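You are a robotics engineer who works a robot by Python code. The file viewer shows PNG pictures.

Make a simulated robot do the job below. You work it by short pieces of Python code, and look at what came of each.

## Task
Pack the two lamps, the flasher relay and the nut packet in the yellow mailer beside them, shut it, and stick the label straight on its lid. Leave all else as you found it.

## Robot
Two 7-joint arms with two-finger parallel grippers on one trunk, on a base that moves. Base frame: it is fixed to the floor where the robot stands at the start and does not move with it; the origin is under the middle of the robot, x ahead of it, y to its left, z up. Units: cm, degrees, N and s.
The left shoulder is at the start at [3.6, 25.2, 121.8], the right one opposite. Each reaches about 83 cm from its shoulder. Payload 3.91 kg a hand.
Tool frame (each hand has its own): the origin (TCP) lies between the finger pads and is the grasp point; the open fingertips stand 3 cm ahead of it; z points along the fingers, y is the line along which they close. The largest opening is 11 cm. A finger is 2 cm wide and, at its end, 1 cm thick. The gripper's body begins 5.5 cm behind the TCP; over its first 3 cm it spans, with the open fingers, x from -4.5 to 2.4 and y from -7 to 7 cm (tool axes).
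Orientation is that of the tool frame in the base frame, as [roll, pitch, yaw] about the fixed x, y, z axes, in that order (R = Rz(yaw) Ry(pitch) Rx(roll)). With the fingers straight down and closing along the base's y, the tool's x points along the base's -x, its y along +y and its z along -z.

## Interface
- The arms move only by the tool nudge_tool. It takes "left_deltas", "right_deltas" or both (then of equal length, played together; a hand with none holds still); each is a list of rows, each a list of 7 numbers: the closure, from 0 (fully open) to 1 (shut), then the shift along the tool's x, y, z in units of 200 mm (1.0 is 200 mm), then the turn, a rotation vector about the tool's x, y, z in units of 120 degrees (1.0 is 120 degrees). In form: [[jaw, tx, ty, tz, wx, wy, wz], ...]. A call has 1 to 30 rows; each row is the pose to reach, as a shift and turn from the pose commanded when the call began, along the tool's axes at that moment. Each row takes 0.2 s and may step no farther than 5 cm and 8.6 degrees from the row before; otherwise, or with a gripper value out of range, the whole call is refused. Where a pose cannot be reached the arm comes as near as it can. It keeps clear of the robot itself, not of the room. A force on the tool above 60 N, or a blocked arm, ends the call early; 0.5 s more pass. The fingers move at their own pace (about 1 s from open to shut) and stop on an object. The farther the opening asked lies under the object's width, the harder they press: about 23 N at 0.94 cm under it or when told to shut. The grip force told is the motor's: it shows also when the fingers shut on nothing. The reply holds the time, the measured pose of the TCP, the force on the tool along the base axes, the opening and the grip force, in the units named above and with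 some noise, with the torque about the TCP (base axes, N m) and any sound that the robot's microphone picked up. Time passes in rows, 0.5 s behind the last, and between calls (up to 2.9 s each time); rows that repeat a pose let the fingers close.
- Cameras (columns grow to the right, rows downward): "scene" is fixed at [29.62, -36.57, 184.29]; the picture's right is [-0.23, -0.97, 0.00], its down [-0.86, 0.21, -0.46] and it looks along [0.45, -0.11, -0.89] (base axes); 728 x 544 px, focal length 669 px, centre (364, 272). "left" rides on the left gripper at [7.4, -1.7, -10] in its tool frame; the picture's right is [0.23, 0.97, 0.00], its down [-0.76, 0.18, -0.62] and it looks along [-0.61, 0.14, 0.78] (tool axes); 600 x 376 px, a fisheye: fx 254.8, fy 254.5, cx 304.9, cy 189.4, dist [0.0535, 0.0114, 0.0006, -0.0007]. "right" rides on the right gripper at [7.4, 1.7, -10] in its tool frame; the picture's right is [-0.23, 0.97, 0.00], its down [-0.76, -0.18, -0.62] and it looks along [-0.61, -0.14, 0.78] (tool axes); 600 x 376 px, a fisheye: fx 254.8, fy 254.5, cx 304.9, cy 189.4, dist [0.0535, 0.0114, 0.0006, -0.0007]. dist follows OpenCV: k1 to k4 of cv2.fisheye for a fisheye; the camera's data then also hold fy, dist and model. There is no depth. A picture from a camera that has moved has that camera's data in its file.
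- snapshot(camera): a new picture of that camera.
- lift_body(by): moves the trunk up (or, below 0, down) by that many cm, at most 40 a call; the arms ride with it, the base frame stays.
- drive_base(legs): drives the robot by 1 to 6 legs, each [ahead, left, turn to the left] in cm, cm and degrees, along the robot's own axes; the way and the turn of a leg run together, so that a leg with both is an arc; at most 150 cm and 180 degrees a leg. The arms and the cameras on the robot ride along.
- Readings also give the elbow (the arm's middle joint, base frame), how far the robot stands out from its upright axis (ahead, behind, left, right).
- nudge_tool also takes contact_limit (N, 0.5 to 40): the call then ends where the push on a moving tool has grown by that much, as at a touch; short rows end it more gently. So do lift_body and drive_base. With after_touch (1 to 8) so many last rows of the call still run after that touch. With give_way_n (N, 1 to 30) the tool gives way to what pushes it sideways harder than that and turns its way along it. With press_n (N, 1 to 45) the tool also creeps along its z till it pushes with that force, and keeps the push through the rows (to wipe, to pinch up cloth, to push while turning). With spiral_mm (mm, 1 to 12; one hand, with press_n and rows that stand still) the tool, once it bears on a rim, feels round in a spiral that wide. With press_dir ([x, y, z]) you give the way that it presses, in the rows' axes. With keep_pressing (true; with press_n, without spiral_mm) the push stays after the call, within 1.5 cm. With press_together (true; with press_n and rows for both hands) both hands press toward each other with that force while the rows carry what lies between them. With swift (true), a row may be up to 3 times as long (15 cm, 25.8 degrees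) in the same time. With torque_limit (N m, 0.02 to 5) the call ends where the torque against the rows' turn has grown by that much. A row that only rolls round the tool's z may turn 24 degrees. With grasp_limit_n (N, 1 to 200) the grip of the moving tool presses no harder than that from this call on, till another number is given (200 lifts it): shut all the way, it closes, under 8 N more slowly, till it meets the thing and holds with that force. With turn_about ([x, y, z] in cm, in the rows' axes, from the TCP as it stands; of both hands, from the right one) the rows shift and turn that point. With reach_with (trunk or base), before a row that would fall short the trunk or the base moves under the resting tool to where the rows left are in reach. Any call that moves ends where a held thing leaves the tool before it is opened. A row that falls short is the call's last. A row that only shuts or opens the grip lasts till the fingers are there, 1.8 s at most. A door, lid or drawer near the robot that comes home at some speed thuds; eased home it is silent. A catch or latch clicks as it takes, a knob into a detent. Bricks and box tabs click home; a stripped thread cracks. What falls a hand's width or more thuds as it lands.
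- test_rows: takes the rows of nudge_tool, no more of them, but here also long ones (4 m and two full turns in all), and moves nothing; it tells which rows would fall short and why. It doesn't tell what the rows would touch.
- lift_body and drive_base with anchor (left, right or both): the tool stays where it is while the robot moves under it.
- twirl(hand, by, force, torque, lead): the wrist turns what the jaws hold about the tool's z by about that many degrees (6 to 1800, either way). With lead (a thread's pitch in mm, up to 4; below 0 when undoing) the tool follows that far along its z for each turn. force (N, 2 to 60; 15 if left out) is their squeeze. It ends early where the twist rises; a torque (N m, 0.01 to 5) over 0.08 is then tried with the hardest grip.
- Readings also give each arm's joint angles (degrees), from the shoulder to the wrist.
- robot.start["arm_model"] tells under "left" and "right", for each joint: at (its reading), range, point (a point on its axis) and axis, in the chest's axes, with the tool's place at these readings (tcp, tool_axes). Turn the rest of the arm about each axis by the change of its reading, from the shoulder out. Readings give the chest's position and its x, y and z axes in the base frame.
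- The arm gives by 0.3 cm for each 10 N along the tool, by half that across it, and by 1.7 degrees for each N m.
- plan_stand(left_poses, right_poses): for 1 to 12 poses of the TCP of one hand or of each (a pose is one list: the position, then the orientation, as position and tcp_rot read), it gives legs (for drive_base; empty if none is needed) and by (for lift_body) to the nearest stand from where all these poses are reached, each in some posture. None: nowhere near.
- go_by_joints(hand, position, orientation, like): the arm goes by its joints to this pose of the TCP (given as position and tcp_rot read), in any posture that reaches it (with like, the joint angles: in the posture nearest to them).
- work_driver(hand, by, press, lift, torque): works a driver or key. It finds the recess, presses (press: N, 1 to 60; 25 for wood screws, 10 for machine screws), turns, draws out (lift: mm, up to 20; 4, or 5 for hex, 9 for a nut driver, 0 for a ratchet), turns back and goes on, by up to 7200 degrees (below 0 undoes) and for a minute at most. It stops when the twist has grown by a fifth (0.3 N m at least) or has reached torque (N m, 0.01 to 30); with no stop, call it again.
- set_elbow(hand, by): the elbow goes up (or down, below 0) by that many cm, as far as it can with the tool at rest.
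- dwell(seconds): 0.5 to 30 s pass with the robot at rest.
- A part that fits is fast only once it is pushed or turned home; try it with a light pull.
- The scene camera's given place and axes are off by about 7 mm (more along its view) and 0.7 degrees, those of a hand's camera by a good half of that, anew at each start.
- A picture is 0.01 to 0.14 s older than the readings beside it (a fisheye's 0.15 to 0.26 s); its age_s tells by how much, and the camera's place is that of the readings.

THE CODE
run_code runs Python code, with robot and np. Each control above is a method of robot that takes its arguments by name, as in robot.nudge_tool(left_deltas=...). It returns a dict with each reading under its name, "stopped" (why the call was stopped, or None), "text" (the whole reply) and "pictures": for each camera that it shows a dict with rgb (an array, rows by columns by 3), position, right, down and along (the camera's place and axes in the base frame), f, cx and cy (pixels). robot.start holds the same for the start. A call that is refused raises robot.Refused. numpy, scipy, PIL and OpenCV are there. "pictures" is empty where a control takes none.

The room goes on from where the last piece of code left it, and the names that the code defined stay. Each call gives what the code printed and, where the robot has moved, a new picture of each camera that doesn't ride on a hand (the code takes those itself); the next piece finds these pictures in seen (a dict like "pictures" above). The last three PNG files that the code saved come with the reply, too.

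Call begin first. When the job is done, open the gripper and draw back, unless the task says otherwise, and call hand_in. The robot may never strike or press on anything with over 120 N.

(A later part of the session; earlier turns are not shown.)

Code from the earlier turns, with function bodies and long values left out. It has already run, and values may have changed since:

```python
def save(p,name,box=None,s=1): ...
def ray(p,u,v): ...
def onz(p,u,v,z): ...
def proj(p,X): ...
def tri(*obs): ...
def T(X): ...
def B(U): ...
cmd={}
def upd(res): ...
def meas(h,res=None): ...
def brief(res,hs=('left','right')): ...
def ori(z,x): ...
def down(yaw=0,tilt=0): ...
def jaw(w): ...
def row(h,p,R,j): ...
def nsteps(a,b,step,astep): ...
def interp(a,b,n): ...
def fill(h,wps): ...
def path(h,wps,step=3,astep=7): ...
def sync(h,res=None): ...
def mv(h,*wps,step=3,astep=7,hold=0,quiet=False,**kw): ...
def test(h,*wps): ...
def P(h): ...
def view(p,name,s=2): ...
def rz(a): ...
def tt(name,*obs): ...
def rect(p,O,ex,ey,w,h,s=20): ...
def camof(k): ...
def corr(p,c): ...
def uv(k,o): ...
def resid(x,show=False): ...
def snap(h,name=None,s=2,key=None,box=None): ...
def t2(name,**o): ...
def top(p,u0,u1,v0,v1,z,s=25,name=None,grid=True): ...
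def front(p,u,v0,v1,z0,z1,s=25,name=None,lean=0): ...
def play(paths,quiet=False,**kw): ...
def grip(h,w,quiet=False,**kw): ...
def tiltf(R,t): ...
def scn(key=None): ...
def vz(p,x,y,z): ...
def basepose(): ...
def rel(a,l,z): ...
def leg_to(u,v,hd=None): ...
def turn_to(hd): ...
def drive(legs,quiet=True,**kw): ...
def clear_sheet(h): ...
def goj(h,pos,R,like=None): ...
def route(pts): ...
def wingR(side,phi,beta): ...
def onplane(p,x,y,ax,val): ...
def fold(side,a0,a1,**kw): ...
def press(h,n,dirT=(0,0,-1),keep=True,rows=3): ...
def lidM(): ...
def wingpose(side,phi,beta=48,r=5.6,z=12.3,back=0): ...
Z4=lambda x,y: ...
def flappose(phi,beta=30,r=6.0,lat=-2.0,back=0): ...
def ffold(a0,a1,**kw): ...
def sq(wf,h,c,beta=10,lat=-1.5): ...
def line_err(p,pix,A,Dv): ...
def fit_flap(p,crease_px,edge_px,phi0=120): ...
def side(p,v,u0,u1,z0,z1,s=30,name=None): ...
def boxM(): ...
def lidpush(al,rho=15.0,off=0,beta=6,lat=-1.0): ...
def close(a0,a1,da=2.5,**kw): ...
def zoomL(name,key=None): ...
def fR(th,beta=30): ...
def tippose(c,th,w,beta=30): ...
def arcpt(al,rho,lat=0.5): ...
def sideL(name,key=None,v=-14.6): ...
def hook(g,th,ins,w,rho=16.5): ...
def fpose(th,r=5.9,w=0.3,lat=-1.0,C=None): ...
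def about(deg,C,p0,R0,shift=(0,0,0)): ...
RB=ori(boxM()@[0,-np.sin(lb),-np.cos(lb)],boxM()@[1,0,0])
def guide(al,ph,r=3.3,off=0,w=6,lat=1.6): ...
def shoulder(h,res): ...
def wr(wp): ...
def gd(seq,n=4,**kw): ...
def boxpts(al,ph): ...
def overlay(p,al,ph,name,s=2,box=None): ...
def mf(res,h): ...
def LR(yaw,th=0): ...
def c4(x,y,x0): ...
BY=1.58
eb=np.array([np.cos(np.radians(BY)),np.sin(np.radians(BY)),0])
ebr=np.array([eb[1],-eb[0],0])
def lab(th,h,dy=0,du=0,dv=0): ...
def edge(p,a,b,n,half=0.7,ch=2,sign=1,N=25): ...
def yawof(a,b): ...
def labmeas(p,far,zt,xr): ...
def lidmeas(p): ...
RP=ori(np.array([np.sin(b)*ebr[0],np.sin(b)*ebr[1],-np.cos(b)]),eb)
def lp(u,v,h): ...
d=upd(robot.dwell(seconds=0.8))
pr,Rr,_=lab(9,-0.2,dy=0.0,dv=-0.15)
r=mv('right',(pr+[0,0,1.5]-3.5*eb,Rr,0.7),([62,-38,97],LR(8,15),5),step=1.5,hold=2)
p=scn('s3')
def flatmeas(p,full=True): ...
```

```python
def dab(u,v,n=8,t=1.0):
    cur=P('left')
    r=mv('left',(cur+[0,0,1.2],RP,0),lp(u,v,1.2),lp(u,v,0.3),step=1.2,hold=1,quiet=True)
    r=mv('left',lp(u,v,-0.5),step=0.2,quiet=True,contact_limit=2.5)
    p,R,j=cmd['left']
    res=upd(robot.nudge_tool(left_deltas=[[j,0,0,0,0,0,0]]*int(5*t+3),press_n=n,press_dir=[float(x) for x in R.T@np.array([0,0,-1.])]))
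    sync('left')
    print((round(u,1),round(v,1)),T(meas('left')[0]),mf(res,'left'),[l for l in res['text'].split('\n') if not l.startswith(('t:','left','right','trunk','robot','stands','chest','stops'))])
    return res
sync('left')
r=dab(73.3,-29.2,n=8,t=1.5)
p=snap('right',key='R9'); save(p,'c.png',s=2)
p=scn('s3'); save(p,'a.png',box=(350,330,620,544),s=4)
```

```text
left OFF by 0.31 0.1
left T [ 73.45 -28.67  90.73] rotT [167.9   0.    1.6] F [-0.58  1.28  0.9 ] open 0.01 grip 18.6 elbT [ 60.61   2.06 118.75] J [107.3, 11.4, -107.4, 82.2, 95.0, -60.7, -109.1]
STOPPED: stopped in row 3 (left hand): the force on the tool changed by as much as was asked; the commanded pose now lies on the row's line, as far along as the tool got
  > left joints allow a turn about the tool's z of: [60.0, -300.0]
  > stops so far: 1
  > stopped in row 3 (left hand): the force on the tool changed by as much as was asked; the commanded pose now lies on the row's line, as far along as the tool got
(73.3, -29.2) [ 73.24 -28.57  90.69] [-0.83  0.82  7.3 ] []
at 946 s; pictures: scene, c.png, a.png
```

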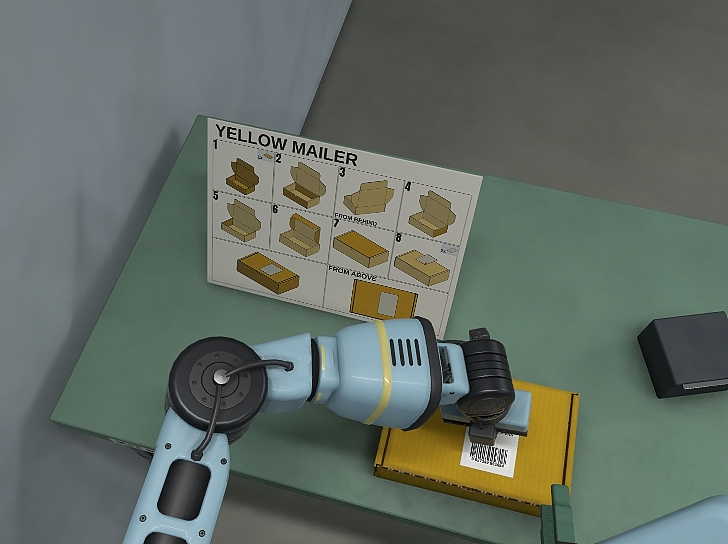

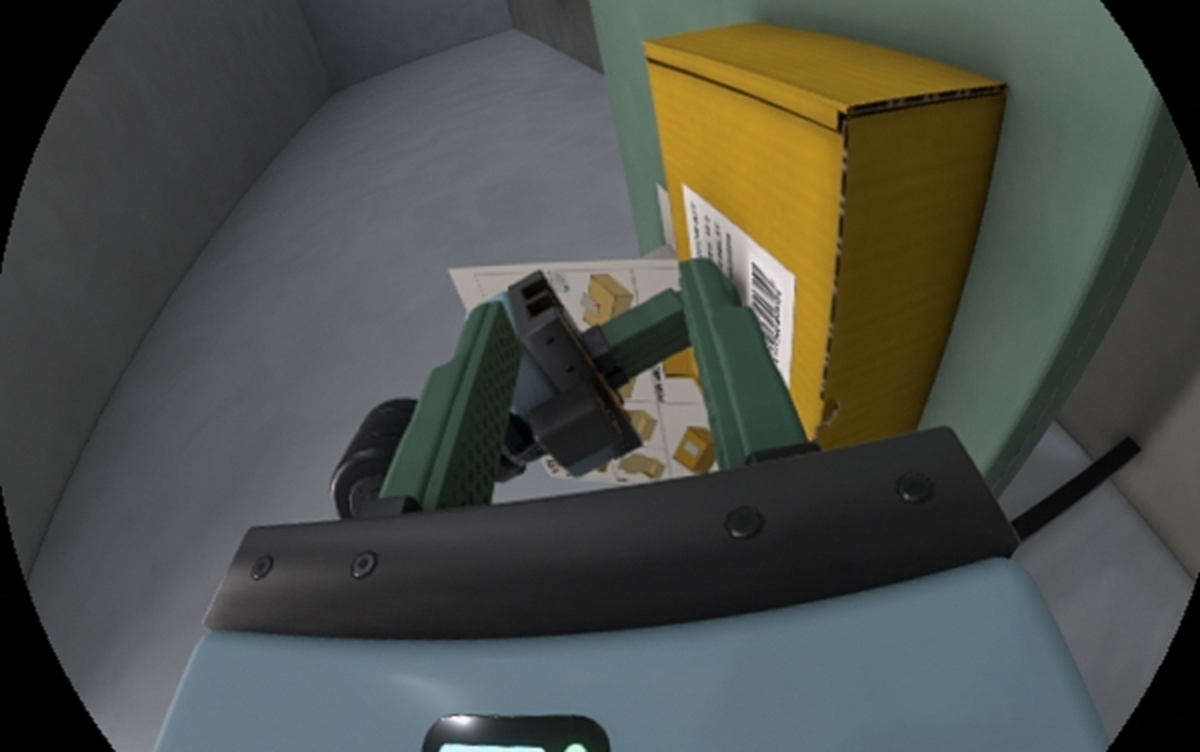

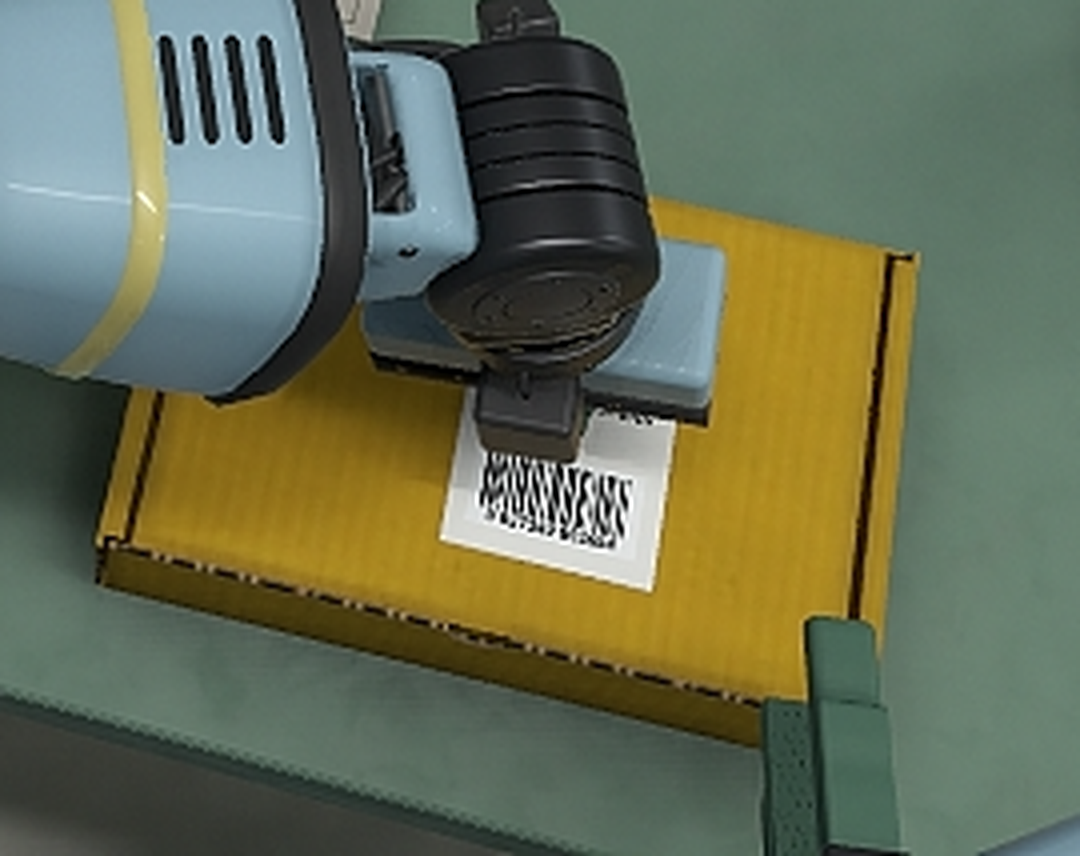

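```python
r=mv('right',([70,-50,99],LR(35,25),11),step=2,quiet=True); print(r['bad'])
C=np.array([73.3,-29.45,0])
for a,b in [(4.2,0),(4.2,2.4),(0,2.4),(-4.2,2.4),(-4.2,0),(-4.2,-2.4),(0,-2.4),(4.2,-2.4)]:
    q=C+a*eb+b*ebr
    r=dab(q[0],q[1]-0.15,n=8,t=1.0)
cur=P('left'); r=mv('left',(cur+[0,0,1.5],RP,0),(cur+[0,2,8],RP,0),([80,-12,106],RB,0),step=1.5,quiet=True)
r=mv('left',([70,0,103],down(-90,42),11),([70,0,101],down(-90,42),11),hold=3)
p=scn('s4'); lidmeas(p); flatmeas(p); top(p,60,86,-45,-9,87.8,s=30,name='a.png')
sideL('b.png',key='L4')
```

```text
False
left OFF by 0.48 0.3
left T [ 77.52 -28.89  90.96] rotT [168.3   0.    1.7] F [-0.26 -0.37  0.8 ] open 0.01 grip 18.6 elbT [ 60.75  -0.34 117.66] J [104.9, 7.5, -104.3, 69.3, 97.3, -64.3, -118.3]
STOPPED: stopped in row 3 (left hand): the force on the tool changed by as much as was asked; the commanded pose now lies on the row's line, as far along as the tool got
  > left joints allow a turn about the tool's z of: [50.0, -310.0]
  > stops so far: 1
  > stopped in row 3 (left hand): the force on the tool changed by as much as was asked; the commanded pose now lies on the row's line, as far along as the tool got
(np.float64(77.5), np.float64(-29.5)) [ 77.47 -28.91  90.74] [-1.09  0.45  7.14] []
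left OFF by 0.35 0.3
left T [ 77.66 -31.29  90.81] rotT [167.8  -0.1   1.7] F [-0.34 -0.41  0.3 ] open 0.01 grip 17.5 elbT [ 60.82  -2.29 117.03] J [103.8, 4.0, -102.9, 65.6, 96.7, -65.0, -118.2]
STOPPED: stopped in row 3 (left hand): the force on the tool changed by as much as was asked; the commanded pose now lies on the row's line, as far along as the tool got
  > left joints allow a turn about the tool's z of: [50.0, -310.0]
  > stops so far: 1
  > stopped in row 3 (left hand): the force on the tool changed by as much as was asked; the commanded pose now lies on the row's line, as far along as the tool got
(np.float64(77.6), np.float64(-31.9)) [ 77.67 -31.22  90.78] [-1.03  0.94  7.33] []
left OFF by 0.33 0.3
left T [ 73.28 -31.42  90.8 ] rotT [168.2  -0.1   1.7] F [-0.17 -0.32  0.9 ] open 0.01 grip 18.1 elbT [ 60.86  -0.3  117.85] J [105.6, 7.2, -105.0, 78.4, 93.4, -63.0, -107.9]
STOPPED: stopped in row 2 (left hand): the force on the tool changed by as much as was asked; the commanded pose now lies on the row's line, as far along as the tool got
  > left joints allow a turn about the tool's z of: [60.0, -280.0]
  > stops so far: 1
  > stopped in row 2 (left hand): the force on the tool changed by as much as was asked; the commanded pose now lies on the row's line, as far along as the tool got
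(np.float64(73.4), np.float64(-32.0)) [ 73.27 -31.49  90.57] [-1.12  1.54  7.11] []
left OFF by 0.24 0.3
left T [ 69.2  -31.51  90.72] rotT [167.9   0.1   1.3] F [0.26 0.14 0.9 ] open 0.01 grip 18.3 elbT [ 60.9    0.79 118.02] J [106.7, 9.4, -106.2, 88.7, 90.0, -61.4, -99.6]
STOPPED: stopped in row 4 (left hand): the force on the tool changed by as much as was asked; the commanded pose now lies on the row's line, as far along as the tool got
  > left joints allow a turn about the tool's z of: [70.0, -270.0]
  > stops so far: 1
  > stopped in row 4 (left hand): the force on the tool changed by as much as was asked; the commanded pose now lies on the row's line, as far along as the tool got
(np.float64(69.2), np.float64(-32.1)) [ 69.2  -31.52  90.5 ] [-0.3   0.92  7.1 ] []
left OFF by 0.18 0.2
left T [ 69.09 -28.99  90.63] rotT [167.9   0.    1.7] F [0.25 0.59 1.1 ] open 0.01 grip 17.8 elbT [ 60.54   3.12 118.09] J [106.6, 13.6, -106.0, 92.4, 88.8, -61.7, -99.3]
STOPPED: stopped in row 4 (left hand): the force on the tool changed by as much as was asked; the commanded pose now lies on the row's line, as far along as the tool got
  > left joints allow a turn about the tool's z of: [70.0, -270.0]
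  > stops so far: 1
  > stopped in row 4 (left hand): the force on the tool changed by as much as was asked; the commanded pose now lies on the row's line, as far along as the tool got
(np.float64(69.1), np.float64(-29.7)) [ 69.   -29.16  90.53] [-0.92  0.87  7.25] []
left OFF by 0.23 0.5
left T [ 69.01 -26.69  90.71] rotT [168.3   0.3   1.4] F [-0.04 -0.14  0.8 ] open 0.01 grip 17.8 elbT [ 60.25   5.64 117.99] J [106.3, 17.4, -105.6, 95.0, 88.4, -62.4, -100.8]
STOPPED: stopped in row 3 (left hand): the force on the tool changed by as much as was asked; the commanded pose now lies on the row's line, as far along as the tool got
  > left joints allow a turn about the tool's z of: [70.0, -270.0]
  > stops so far: 1
  > stopped in row 3 (left hand): the force on the tool changed by as much as was asked; the commanded pose now lies on the row's line, as far along as the tool got
(np.float64(69.0), np.float64(-27.3)) [ 68.98 -26.69  90.51] [-0.52  1.48  7.07] []
left OFF by 0.31 0.4
left T [ 73.12 -26.5   90.77] rotT [167.6  -0.1   1.5] F [0.25 0.59 0.1 ] open 0.01 grip 18.4 elbT [ 60.34   4.6  117.05] J [104.7, 15.8, -102.9, 85.5, 91.0, -63.9, -109.3]
STOPPED: stopped in row 2 (left hand): the force on the tool changed by as much as was asked; the commanded pose now lies on the row's line, as far along as the tool got
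  > left joints allow a turn about the tool's z of: [60.0, -280.0]
  > stops so far: 1
  > stopped in row 2 (left hand): the force on the tool changed by as much as was asked; the commanded pose now lies on the row's line, as far along as the tool got
(np.float64(73.2), np.float64(-27.2)) [ 73.17 -26.66  90.69] [-1.09  1.21  7.27] []
left OFF by 0.42 0.2
left T [ 77.47 -26.42  90.9 ] rotT [168.2   0.1   1.6] F [-0.24  0.44  0.  ] open 0.01 grip 18.1 elbT [ 60.74   2.61 116.23] J [103.0, 12.1, -100.2, 73.2, 93.4, -66.9, -118.4]
STOPPED: stopped in row 3 (left hand): the force on the tool changed by as much as was asked; the commanded pose now lies on the row's line, as far along as the tool got
  > left joints allow a turn about the tool's z of: [50.0, -290.0]
  > stops so far: 1
  > stopped in row 3 (left hand): the force on the tool changed by as much as was asked; the commanded pose now lies on the row's line, as far along as the tool got
(np.float64(77.4), np.float64(-27.1)) [ 77.49 -26.51  90.79] [1.05 0.87 6.85] []
left T [ 69.94   0.05 101.04] rotT [-179.8   42.1   90.2] F [-0.25  0.66 -0.4 ] open 10.93 grip 0.2 elbT [ 43.35  27.69 118.76] J [102.8, 67.1, -91.6, 101.7, 124.7, -62.4, -67.1]
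  > left joints allow a turn about the tool's z of: [110.0, -260.0]
  > stops so far: 1
back [ 82.26 -39.    87.9 ] [ 81.6 -15.5  87.9] yaw 1.61 sd 0.014
left [ 64.5  -14.04  87.9 ] [ 81.5  -13.59  87.9 ] yaw 1.54 sd 0.013
right [ 65.   -41.47  87.9 ] [ 82.3  -40.98  87.9 ] yaw 1.64 sd 0.025
L [ 67.5  -25.78  87.75] [ 78.9  -25.53  87.75] yaw 1.27 sd 0.012
R [ 67.71 -33.38  87.75] [ 79.11 -33.15  87.75] yaw 1.18 sd 0.014
near [ 67.65 -33.31  87.75] [ 67.49 -25.81  87.75] yaw 1.24 sd 0.016
far [ 79.15 -32.99  87.75] [ 78.98 -25.49  87.75] yaw 1.30 sd 0.016
at 992 s; pictures: scene, a.png, b.png
```

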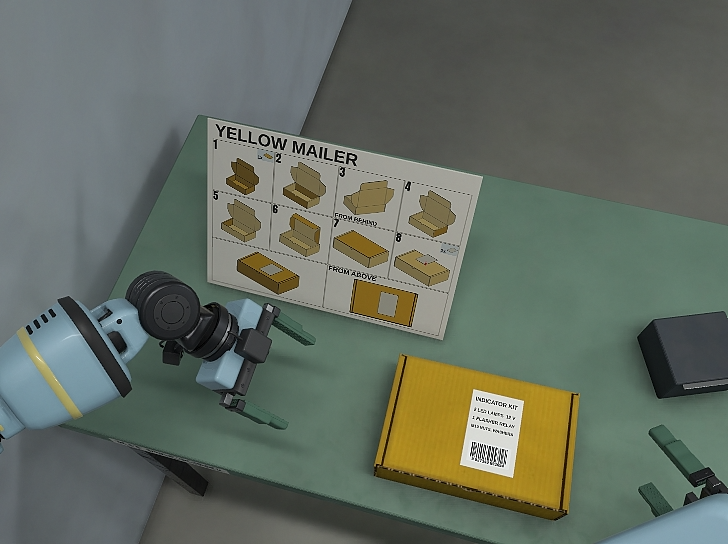

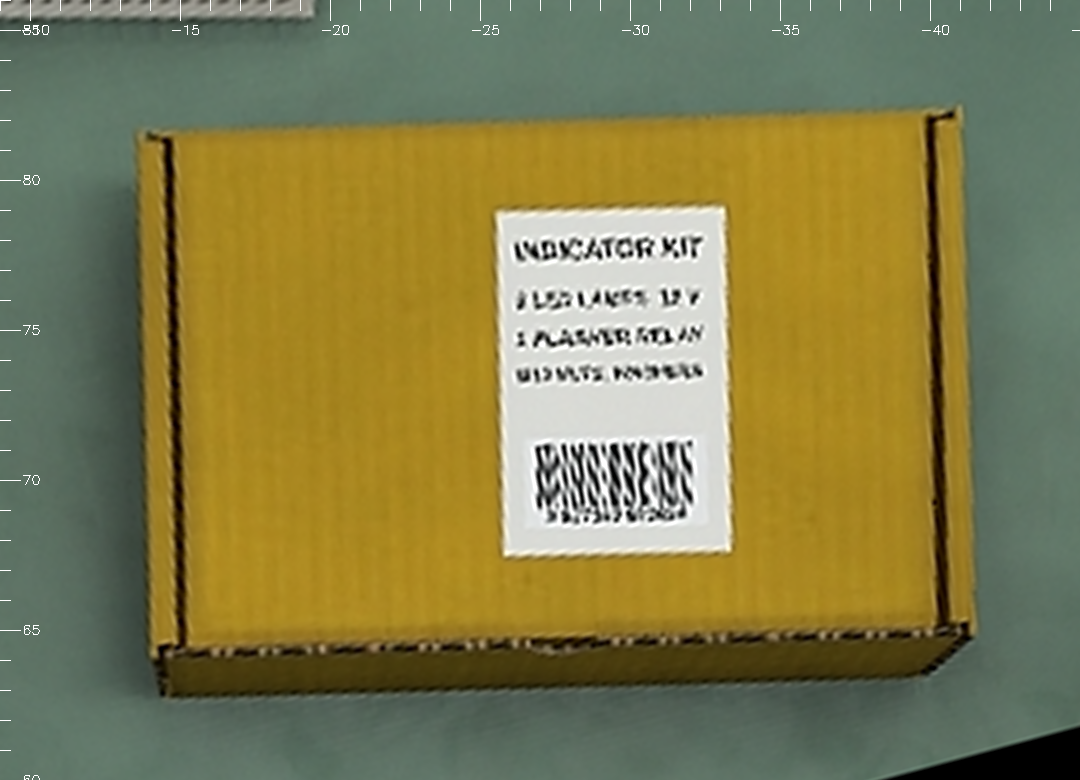

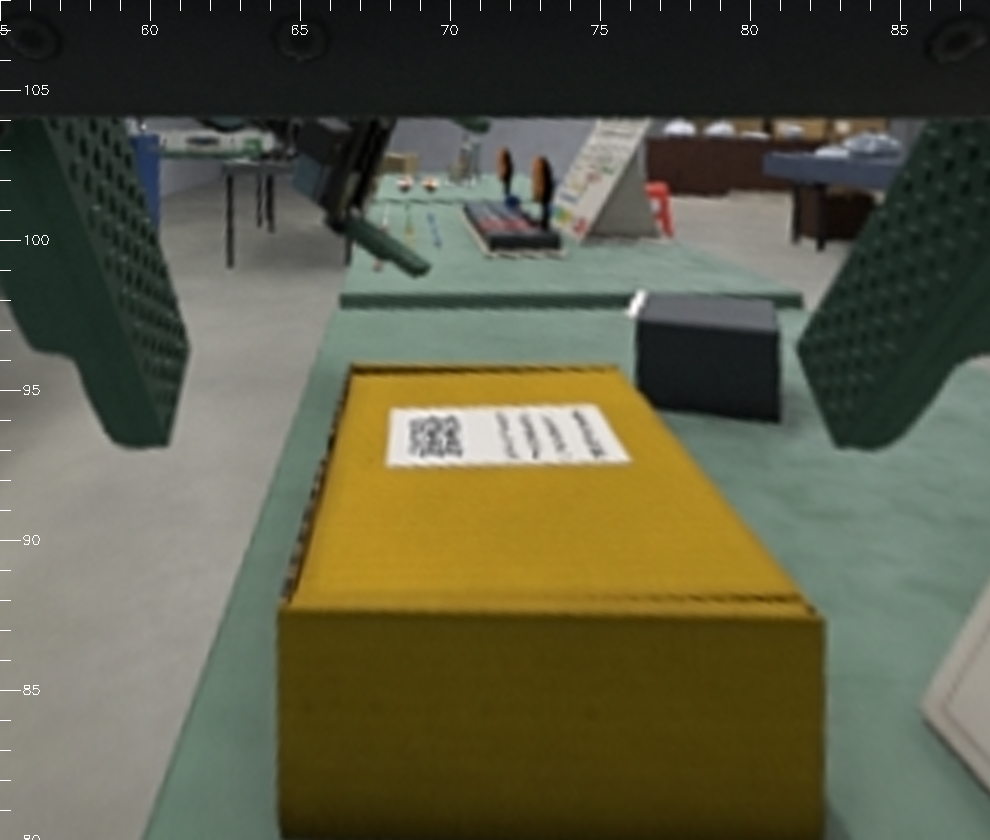

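```python
r=mv('left',([72,-2,106],down(-90,42),0),([78,-12,106],RB,0),lp(73.3,-27,8),lp(73.3,-29.6,1.2),lp(73.3,-29.6,0.3),step=2.5,hold=2,quiet=True); print(r['bad'])
r=mv('left',lp(73.3,-29.6,-0.4),step=0.15,quiet=True,contact_limit=2)
r=press('left',2,keep=False)
p,R,j=cmd['left']; dv=R.T@B(-ebr)/20
res=upd(robot.nudge_tool(left_deltas=[[j,*(dv*s),0,0,0] for s in [0.1,0.2,0.3,0.4,0.5,0.6,0.7,0.8,0.8,0.8]],press_n=2,press_dir=[float(x) for x in R.T@np.array([0,0,-1.])])); sync('left')
print(T(p),T(meas('left')[0]),mf(res,'left'))
cur=T(meas('left')[0]); r=mv('left',(cur+[0,0,1.5],RP,0),(cur+[0,2,8],RP,0),([78,-12,106],RB,0),step=1.5,quiet=True)
r=mv('left',([70,0,103],down(-90,42),11),([70,0,101],down(-90,42),11),hold=3,quiet=True)
p=scn('s5'); lidmeas(p); flatmeas(p); top(p,60,86,-45,-9,87.8,s=30,name='a.png')
```

```text
False
left OFF by 0.22 0.2
left T [ 73.26 -29.04  90.79] rotT [168.1   0.1   1.5] F [-0.31 -0.06  0.2 ] open 0.0 grip 17.4 elbT [ 60.54   2.71 116.03] J [102.8, 12.1, -100.3, 82.2, 89.3, -66.4, -108.6]
STOPPED: stopped in row 4 (left hand): the force on the tool changed by as much as was asked; the commanded pose now lies on the row's line, as far along as the tool got
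  > left joints allow a turn about the tool's z of: [60.0, -280.0]
  > stops so far: 1
  > stopped in row 4 (left hand): the force on the tool changed by as much as was asked; the commanded pose now lies on the row's line, as far along as the tool got
left T [ 73.26 -29.04  90.75] rotT [168.1   0.    1.5] F [-0.13 -0.18  2.8 ] open 0.0 grip 17.1 elbT [ 60.54   2.71 116.03] J [102.8, 12.1, -100.3, 82.2, 89.2, -66.4, -108.6]
  > left joints allow a turn about the tool's z of: [60.0, -280.0]
  > stops so far: 1
[ 73.26 -29.04  90.75] [ 73.11 -28.15  90.84] [-0.21 -0.66  1.98]
back [ 82.26 -39.    87.9 ] [ 81.6 -15.5  87.9] yaw 1.59 sd 0.010
left [ 64.5  -14.04  87.9 ] [ 81.5  -13.58  87.9 ] yaw 1.55 sd 0.009
right [ 65.   -41.47  87.9 ] [ 82.3  -40.98  87.9 ] yaw 1.64 sd 0.024
L [ 67.5  -25.78  87.75] [ 78.9  -25.52  87.75] yaw 1.29 sd 0.013
R [ 67.71 -33.38  87.75] [ 79.11 -33.15  87.75] yaw 1.14 sd 0.015
near [ 67.65 -33.31  87.75] [ 67.49 -25.81  87.75] yaw 1.23 sd 0.016
far [ 79.15 -32.99  87.75] [ 78.98 -25.49  87.75] yaw 1.32 sd 0.016
at 1011 s; pictures: scene, a.png
```

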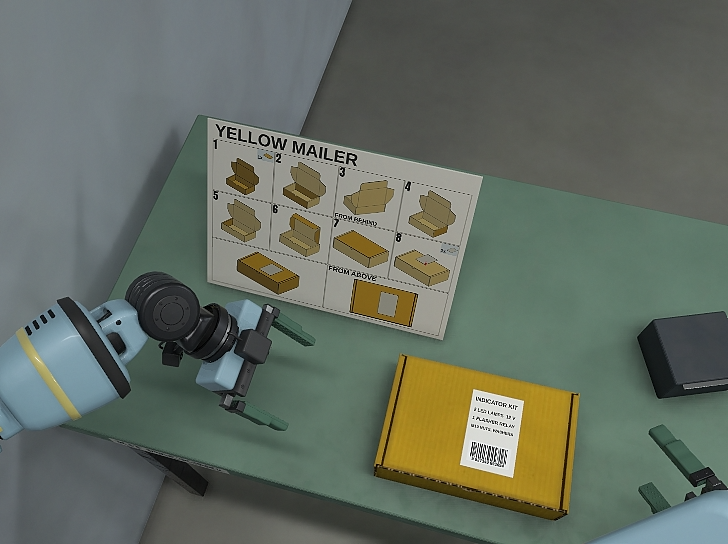

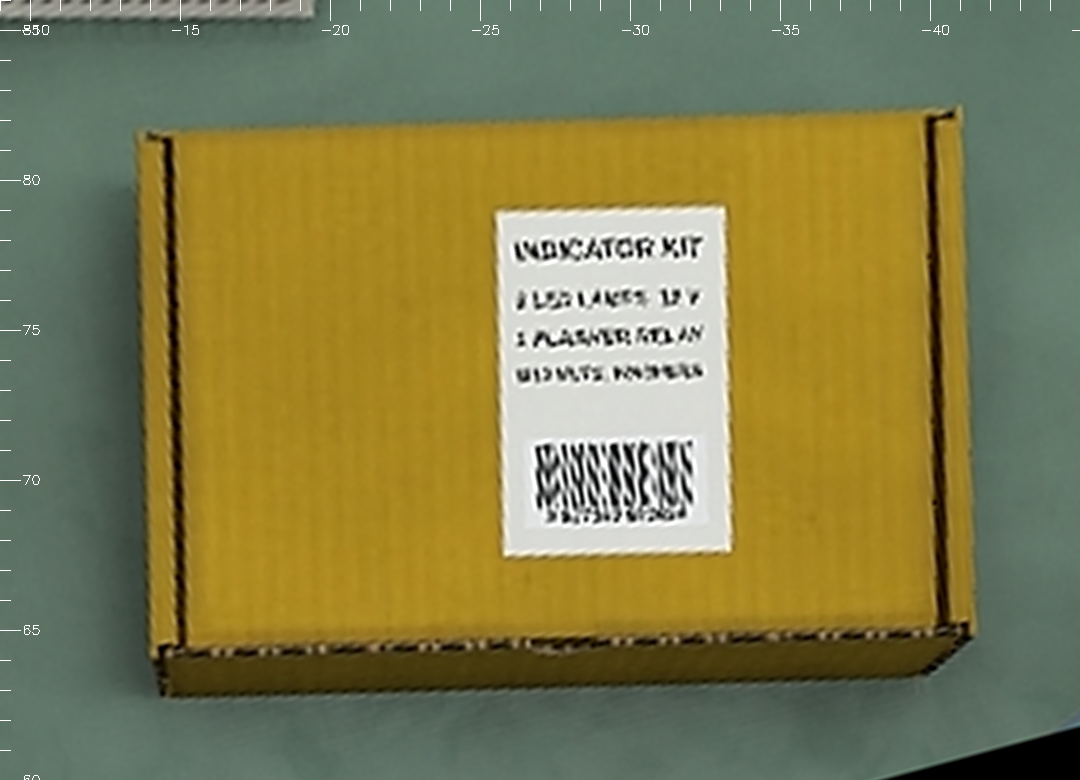

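```python
RQ=LR(BY,76)
def rq(h,v=-29.45): return np.array([73.2,v,87.7+h])-T(RQ@np.array([0,-5.5,3.0])),RQ,11
print(rq(0)[0], rq(0)[0]+T(RQ@np.array([0,5.5,3.0])))
w=[([66,-44,104],LR(15,55),11),rq(9),rq(0.8)]
test('right',*w)
r=mv('right',*w,step=2,hold=2)
r=mv('right',rq(-0.4),step=0.15,quiet=True,contact_limit=2)
r=press('right',2,keep=False)
sideL('b.png',key='L4',v=-29.4)
p,R,j=cmd['right']; dv=R.T@B(-ebr)/20
res=upd(robot.nudge_tool(right_deltas=[[j,*(dv*s),0,0,0] for s in [0.1,0.2,0.3,0.4,0.5,0.6,0.7,0.7,0.7,0.7]],press_n=2,press_dir=[float(x) for x in R.T@np.array([0,0,-1.])])); sync('right')
print(T(p),T(meas('right')[0]),mf(res,'right'))
cur=T(meas('right')[0]); r=mv('right',(cur+[0,0,1.5],RQ,11),(cur+[0,0,9],RQ,11),([66,-44,104],LR(15,55),11),([70,-52,102],LR(35,35),11),step=1.5,quiet=True); print(r['bad'])
p=scn('s6'); lidmeas(p); flatmeas(p); top(p,60,86,-45,-9,87.8,s=30,name='a.png')
```

```text
[ 67.14 -29.62  89.28] [ 62.53 -29.74  85.04]
every row is in reach
right T [ 67.21 -29.8   90.11] rotT [-166.1   -0.1  -88.2] F [-0.54  0.16 -0.4 ] open 11.01 grip 0.0 elbT [ 58.16 -60.31 109.68] J [90.0, 19.6, -89.6, 106.8, 57.2, -88.4, -4.2]
  > right joints allow a turn about the tool's z of: [200.0, -180.0]
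  > stops so far: 1
right OFF by 0.29 0.4
right T [ 67.14 -29.61  89.17] rotT [-166.     0.   -88.8] F [-1.09  0.32  0.3 ] open 11.01 grip 0.0 elbT [ 58.19 -60.26 109.06] J [89.1, 19.2, -90.1, 106.1, 56.1, -87.9, -3.7]
STOPPED: stopped in row 9 (right hand): the force on the tool changed by as much as was asked; the commanded pose now lies on the row's line, as far along as the tool got
  > right joints allow a turn about the tool's z of: [210.0, -180.0]
  > stops so far: 1
  > stopped in row 9 (right hand): the force on the tool changed by as much as was asked; the commanded pose now lies on the row's line, as far along as the tool got
right T [ 67.16 -29.61  89.13] rotT [-165.9    0.   -88.8] F [-1.3  -1.16  4.2 ] open 11.0 grip 0.0 elbT [ 58.23 -60.12 109.4 ] J [89.0, 19.2, -90.2, 106.1, 55.9, -87.8, -3.6]
  > right joints allow a turn about the tool's z of: [210.0, -180.0]
  > stops so far: 1
[ 67.16 -29.61  89.13] [ 67.13 -28.93  89.2 ] [-0.21 -0.38  1.73]
False
back [ 82.27 -39.    87.9 ] [ 81.59 -15.5   87.9 ] yaw 1.68 sd 0.012
left [ 64.5  -14.05  87.9 ] [ 81.5  -13.58  87.9 ] yaw 1.57 sd 0.011
right [ 65.   -41.47  87.9 ] [ 82.3  -40.98  87.9 ] yaw 1.64 sd 0.025
L [ 67.5  -25.78  87.75] [ 78.9  -25.52  87.75] yaw 1.32 sd 0.013
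R [ 67.71 -33.38  87.75] [ 79.11 -33.15  87.75] yaw 1.19 sd 0.013
near [ 67.65 -33.31  87.75] [ 67.48 -25.81  87.75] yaw 1.28 sd 0.014
far [ 79.15 -32.99  87.75] [ 78.98 -25.49  87.75] yaw 1.31 sd 0.015
at 1025 s; pictures: scene, b.png, a.png
```

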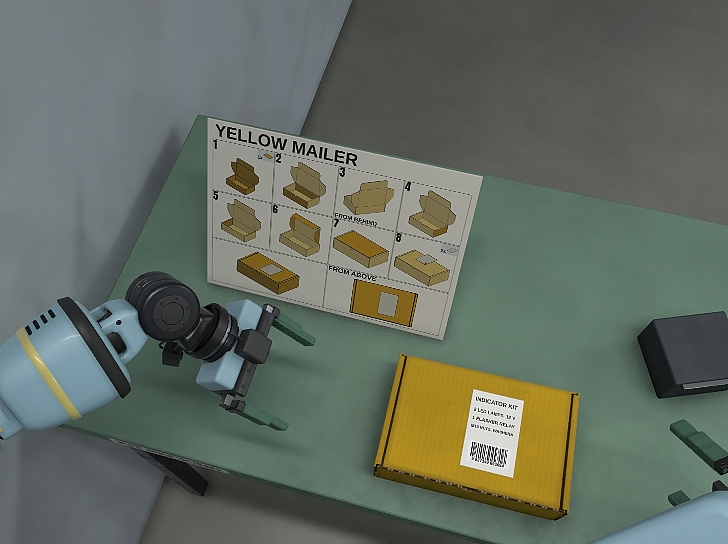

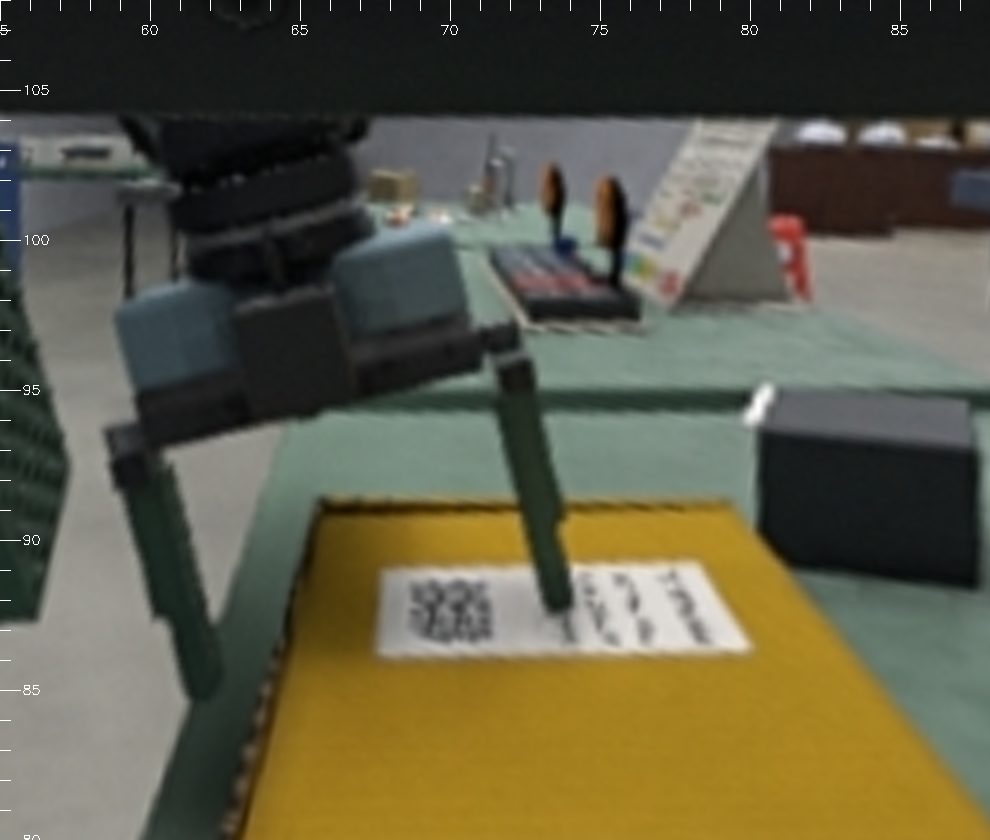

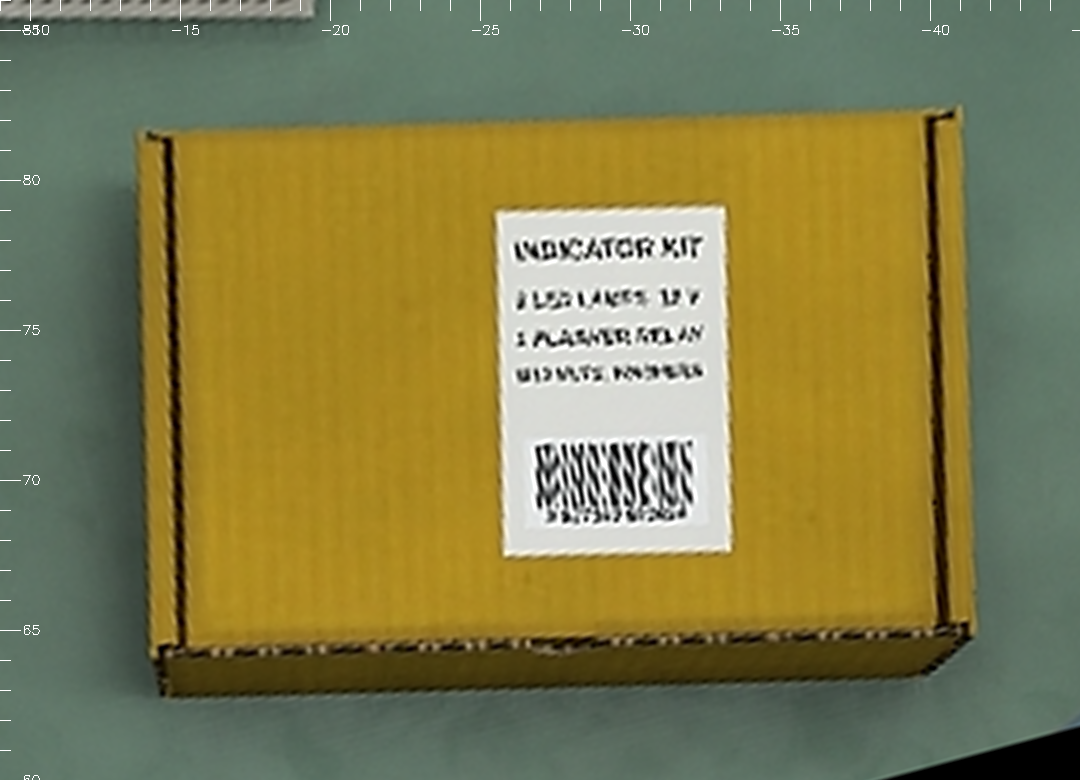

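```python
r=mv('left',([72,-2,106],down(-90,42),0),([78,-12,106],RB,0),lp(73.3,-27,8),lp(73.3,-29.6,1.2),step=2.5,hold=2,quiet=True); print(r['bad'])
r=dab(73.3,-29.6,n=13,t=2.0)
cur=T(meas('left')[0]); r=mv('left',(cur+[0,0,1.5],RP,0),(cur+[0,2,8],RP,0),([78,-12,106],RB,0),step=1.5,quiet=True)
r=mv('left',([70,0,103],down(-90,42),11),([70,0,101],down(-90,42),11),hold=3,quiet=True)
d=upd(robot.dwell(seconds=10))
sideL('b.png',key='L5')
p=snap('right',key='R10'); save(p,'c.png',s=2)
w=[([64,0,110],down(-90,30),11)]; test('left',*w); r=mv('left',*w,hold=2)
w=[([68,-60,106],down(20,10),11)]; test('right',*w)
p=scn('s7'); lidmeas(p); flatmeas(p); save(p,'a.png',s=2)
```

```text
False
left OFF by 0.29 0.2
left T [ 73.46 -28.96  90.72] rotT [167.8   0.1   1.6] F [-0.9   0.19  1.3 ] open 0.01 grip 15.9 elbT [ 60.69   2.23 115.54] J [101.4, 12.2, -98.7, 81.5, 88.3, -67.3, -109.1]
STOPPED: stopped in row 6 (left hand): the force on the tool changed by as much as was asked; the commanded pose now lies on the row's line, as far along as the tool got
  > left joints allow a turn about the tool's z of: [60.0, -280.0]
  > stops so far: 1
  > stopped in row 6 (left hand): the force on the tool changed by as much as was asked; the commanded pose now lies on the row's line, as far along as the tool got
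(73.3, -29.6) [ 73.36 -29.08  90.77] [-0.39  1.7  11.71] []
every row is in reach
left T [ 64.14   0.15 110.02] rotT [180.   29.8  90.1] F [ 0.85 -0.1   0.  ] open 10.98 grip 0.2 elbT [ 40.53  29.08 121.61] J [114.3, 72.2, -85.4, 117.0, 117.1, -76.8, -45.7]
  > left joints allow a turn about the tool's z of: [130.0, -220.0]
  > stops so far: 1
every row is in reach
back [ 82.27 -39.    87.9 ] [ 81.6 -15.5  87.9] yaw 1.63 sd 0.016
left [ 64.5  -14.05  87.9 ] [ 81.5  -13.59  87.9 ] yaw 1.53 sd 0.014
right [ 65.   -41.49  87.9 ] [ 82.3  -40.97  87.9 ] yaw 1.70 sd 0.027
L [ 67.5  -25.78  87.75] [ 78.9  -25.53  87.75] yaw 1.27 sd 0.011
R [ 67.71 -33.38  87.75] [ 79.11 -33.15  87.75] yaw 1.14 sd 0.014
near [ 67.65 -33.31  87.75] [ 67.49 -25.81  87.75] yaw 1.25 sd 0.015
far [ 79.15 -32.99  87.75] [ 78.98 -25.49  87.75] yaw 1.32 sd 0.015
at 1056 s; pictures: scene, b.png, c.png, a.png
```

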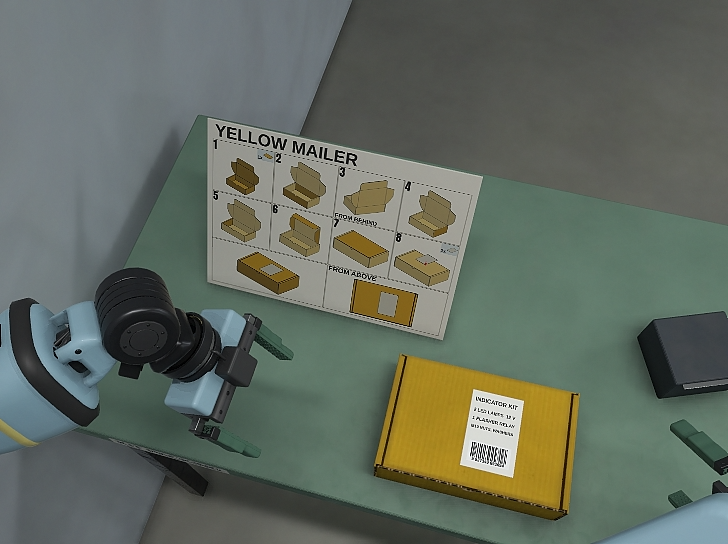

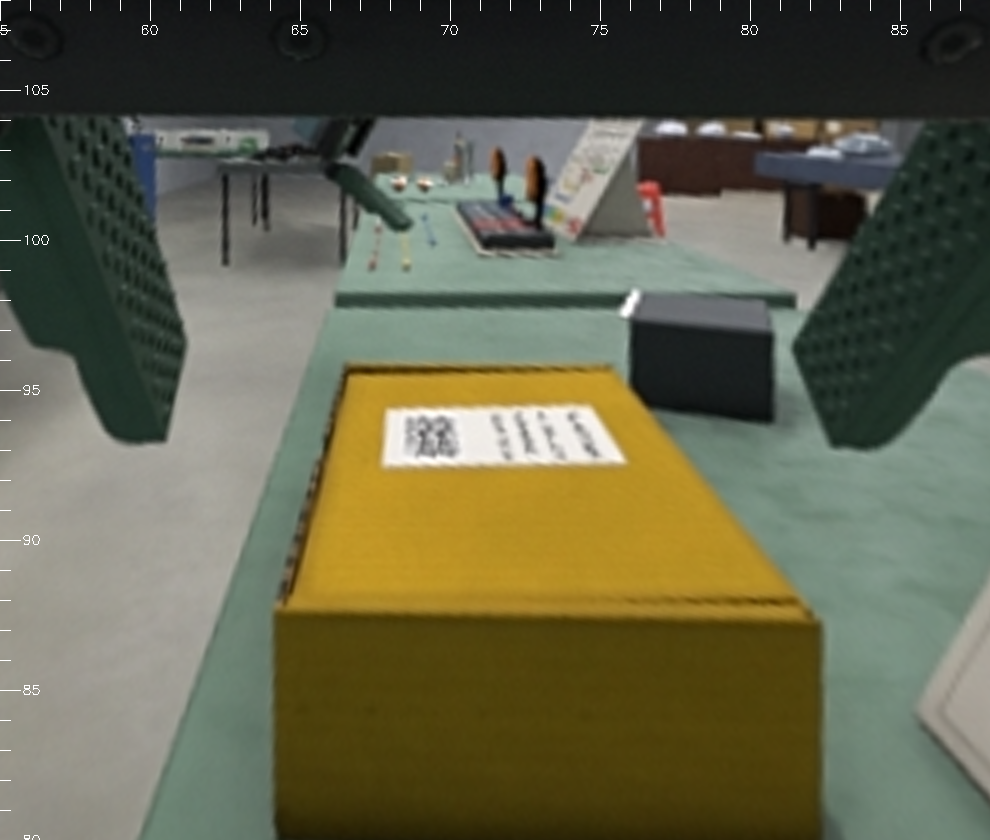

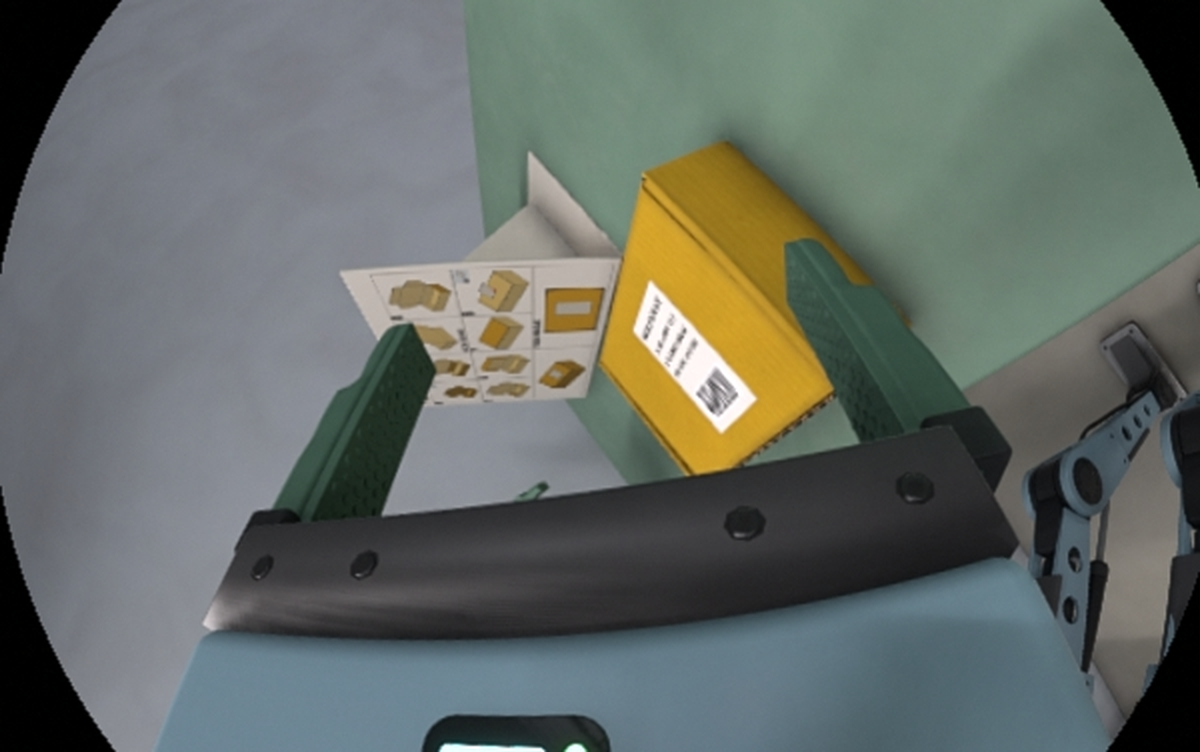

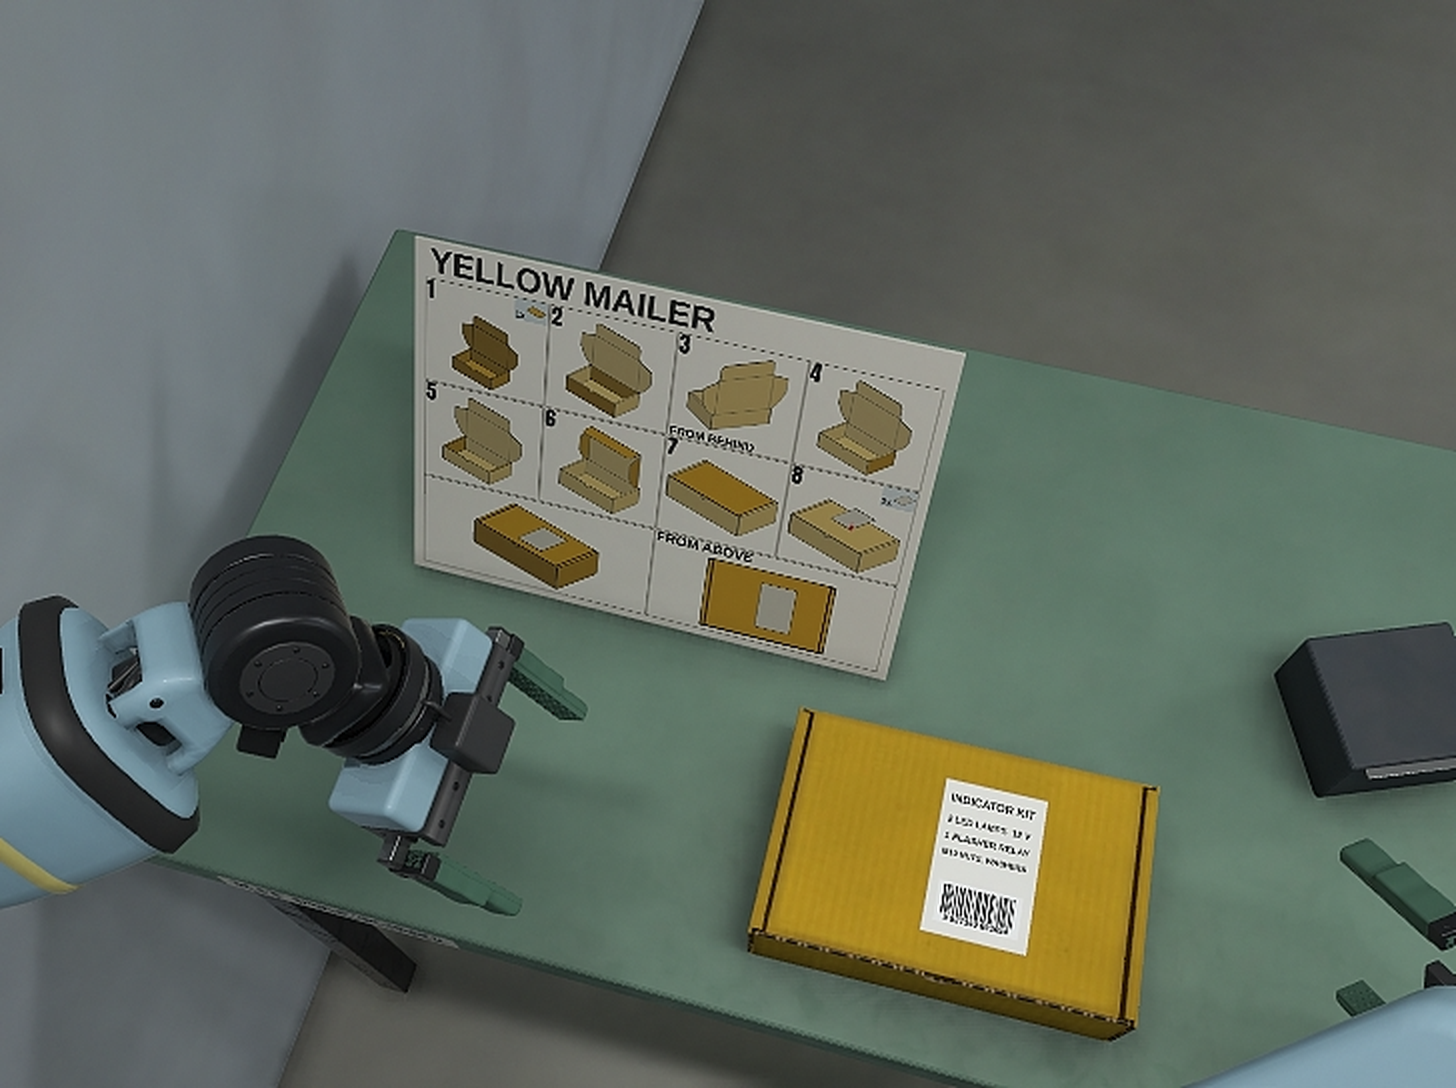

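```python
r=mv('right',([68,-60,107],down(20,10),11),hold=2)
d=upd(robot.dwell(seconds=3))
p=scn('s8'); flatmeas(p)
a=robot.start['pictures']['scene']['rgb']; save(np.hstack([a,p['rgb']]),'a.png')
print(d['left_opening'],d['right_opening'],mf(d,'left'),mf(d,'right'))
```

```text
right T [ 67.95 -59.91 106.97] rotT [-179.9   10.2 -160. ] F [-0.1   0.18  0.  ] open 11.01 grip 0.0 elbT [ 42.94 -81.67 118.72] J [99.3, 67.6, -68.7, 117.1, 87.4, -93.7, 28.5]
  > right joints allow a turn about the tool's z of: [140.0, -200.0]
  > stops so far: 1
L [ 67.5  -25.78  87.75] [ 78.9  -25.53  87.75] yaw 1.28 sd 0.013
R [ 67.71 -33.38  87.75] [ 79.11 -33.15  87.75] yaw 1.12 sd 0.014
near [ 67.65 -33.31  87.75] [ 67.49 -25.81  87.75] yaw 1.26 sd 0.015
far [ 79.15 -32.99  87.75] [ 78.98 -25.49  87.75] yaw 1.32 sd 0.015
10.98 11.01 [ 0.05 -0.02 -0.05] [-0.07  0.08  0.  ]
at 1063 s; pictures: scene, a.png
```

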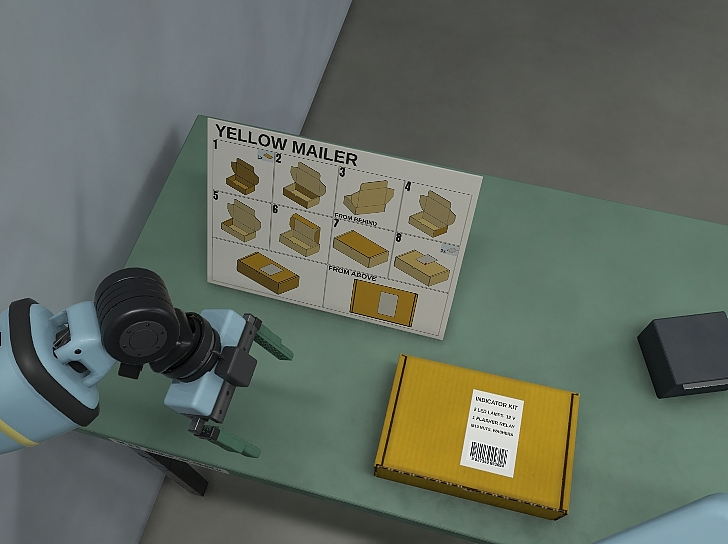

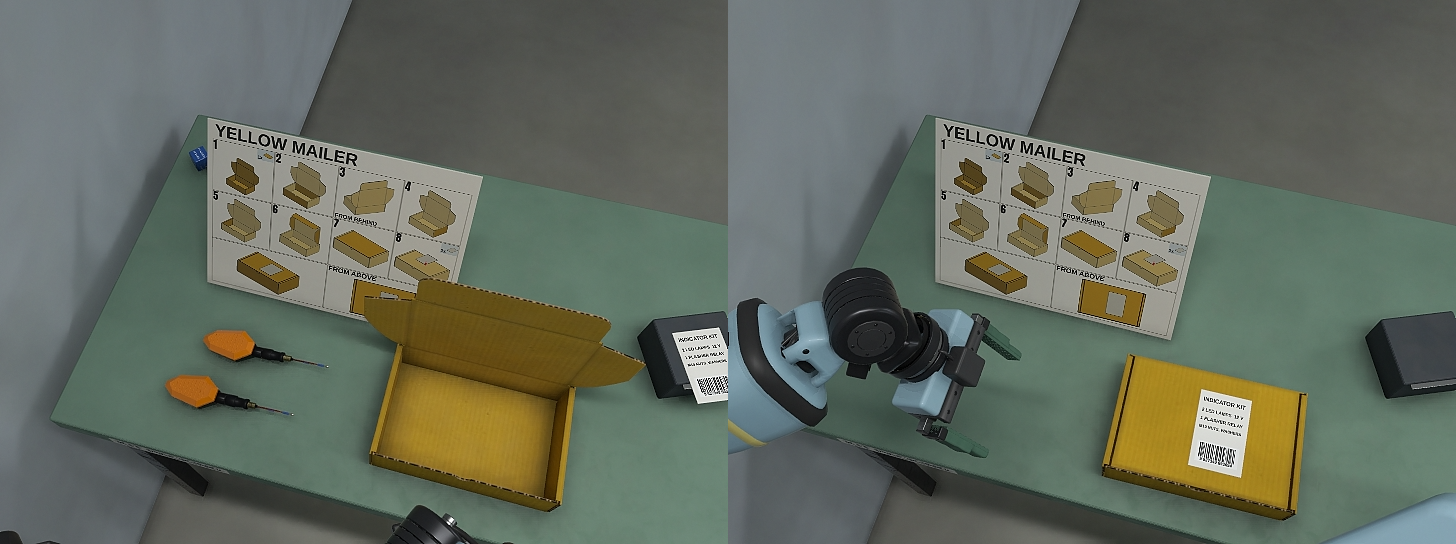

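Request:
hand_in()

```text
Handed in.
```

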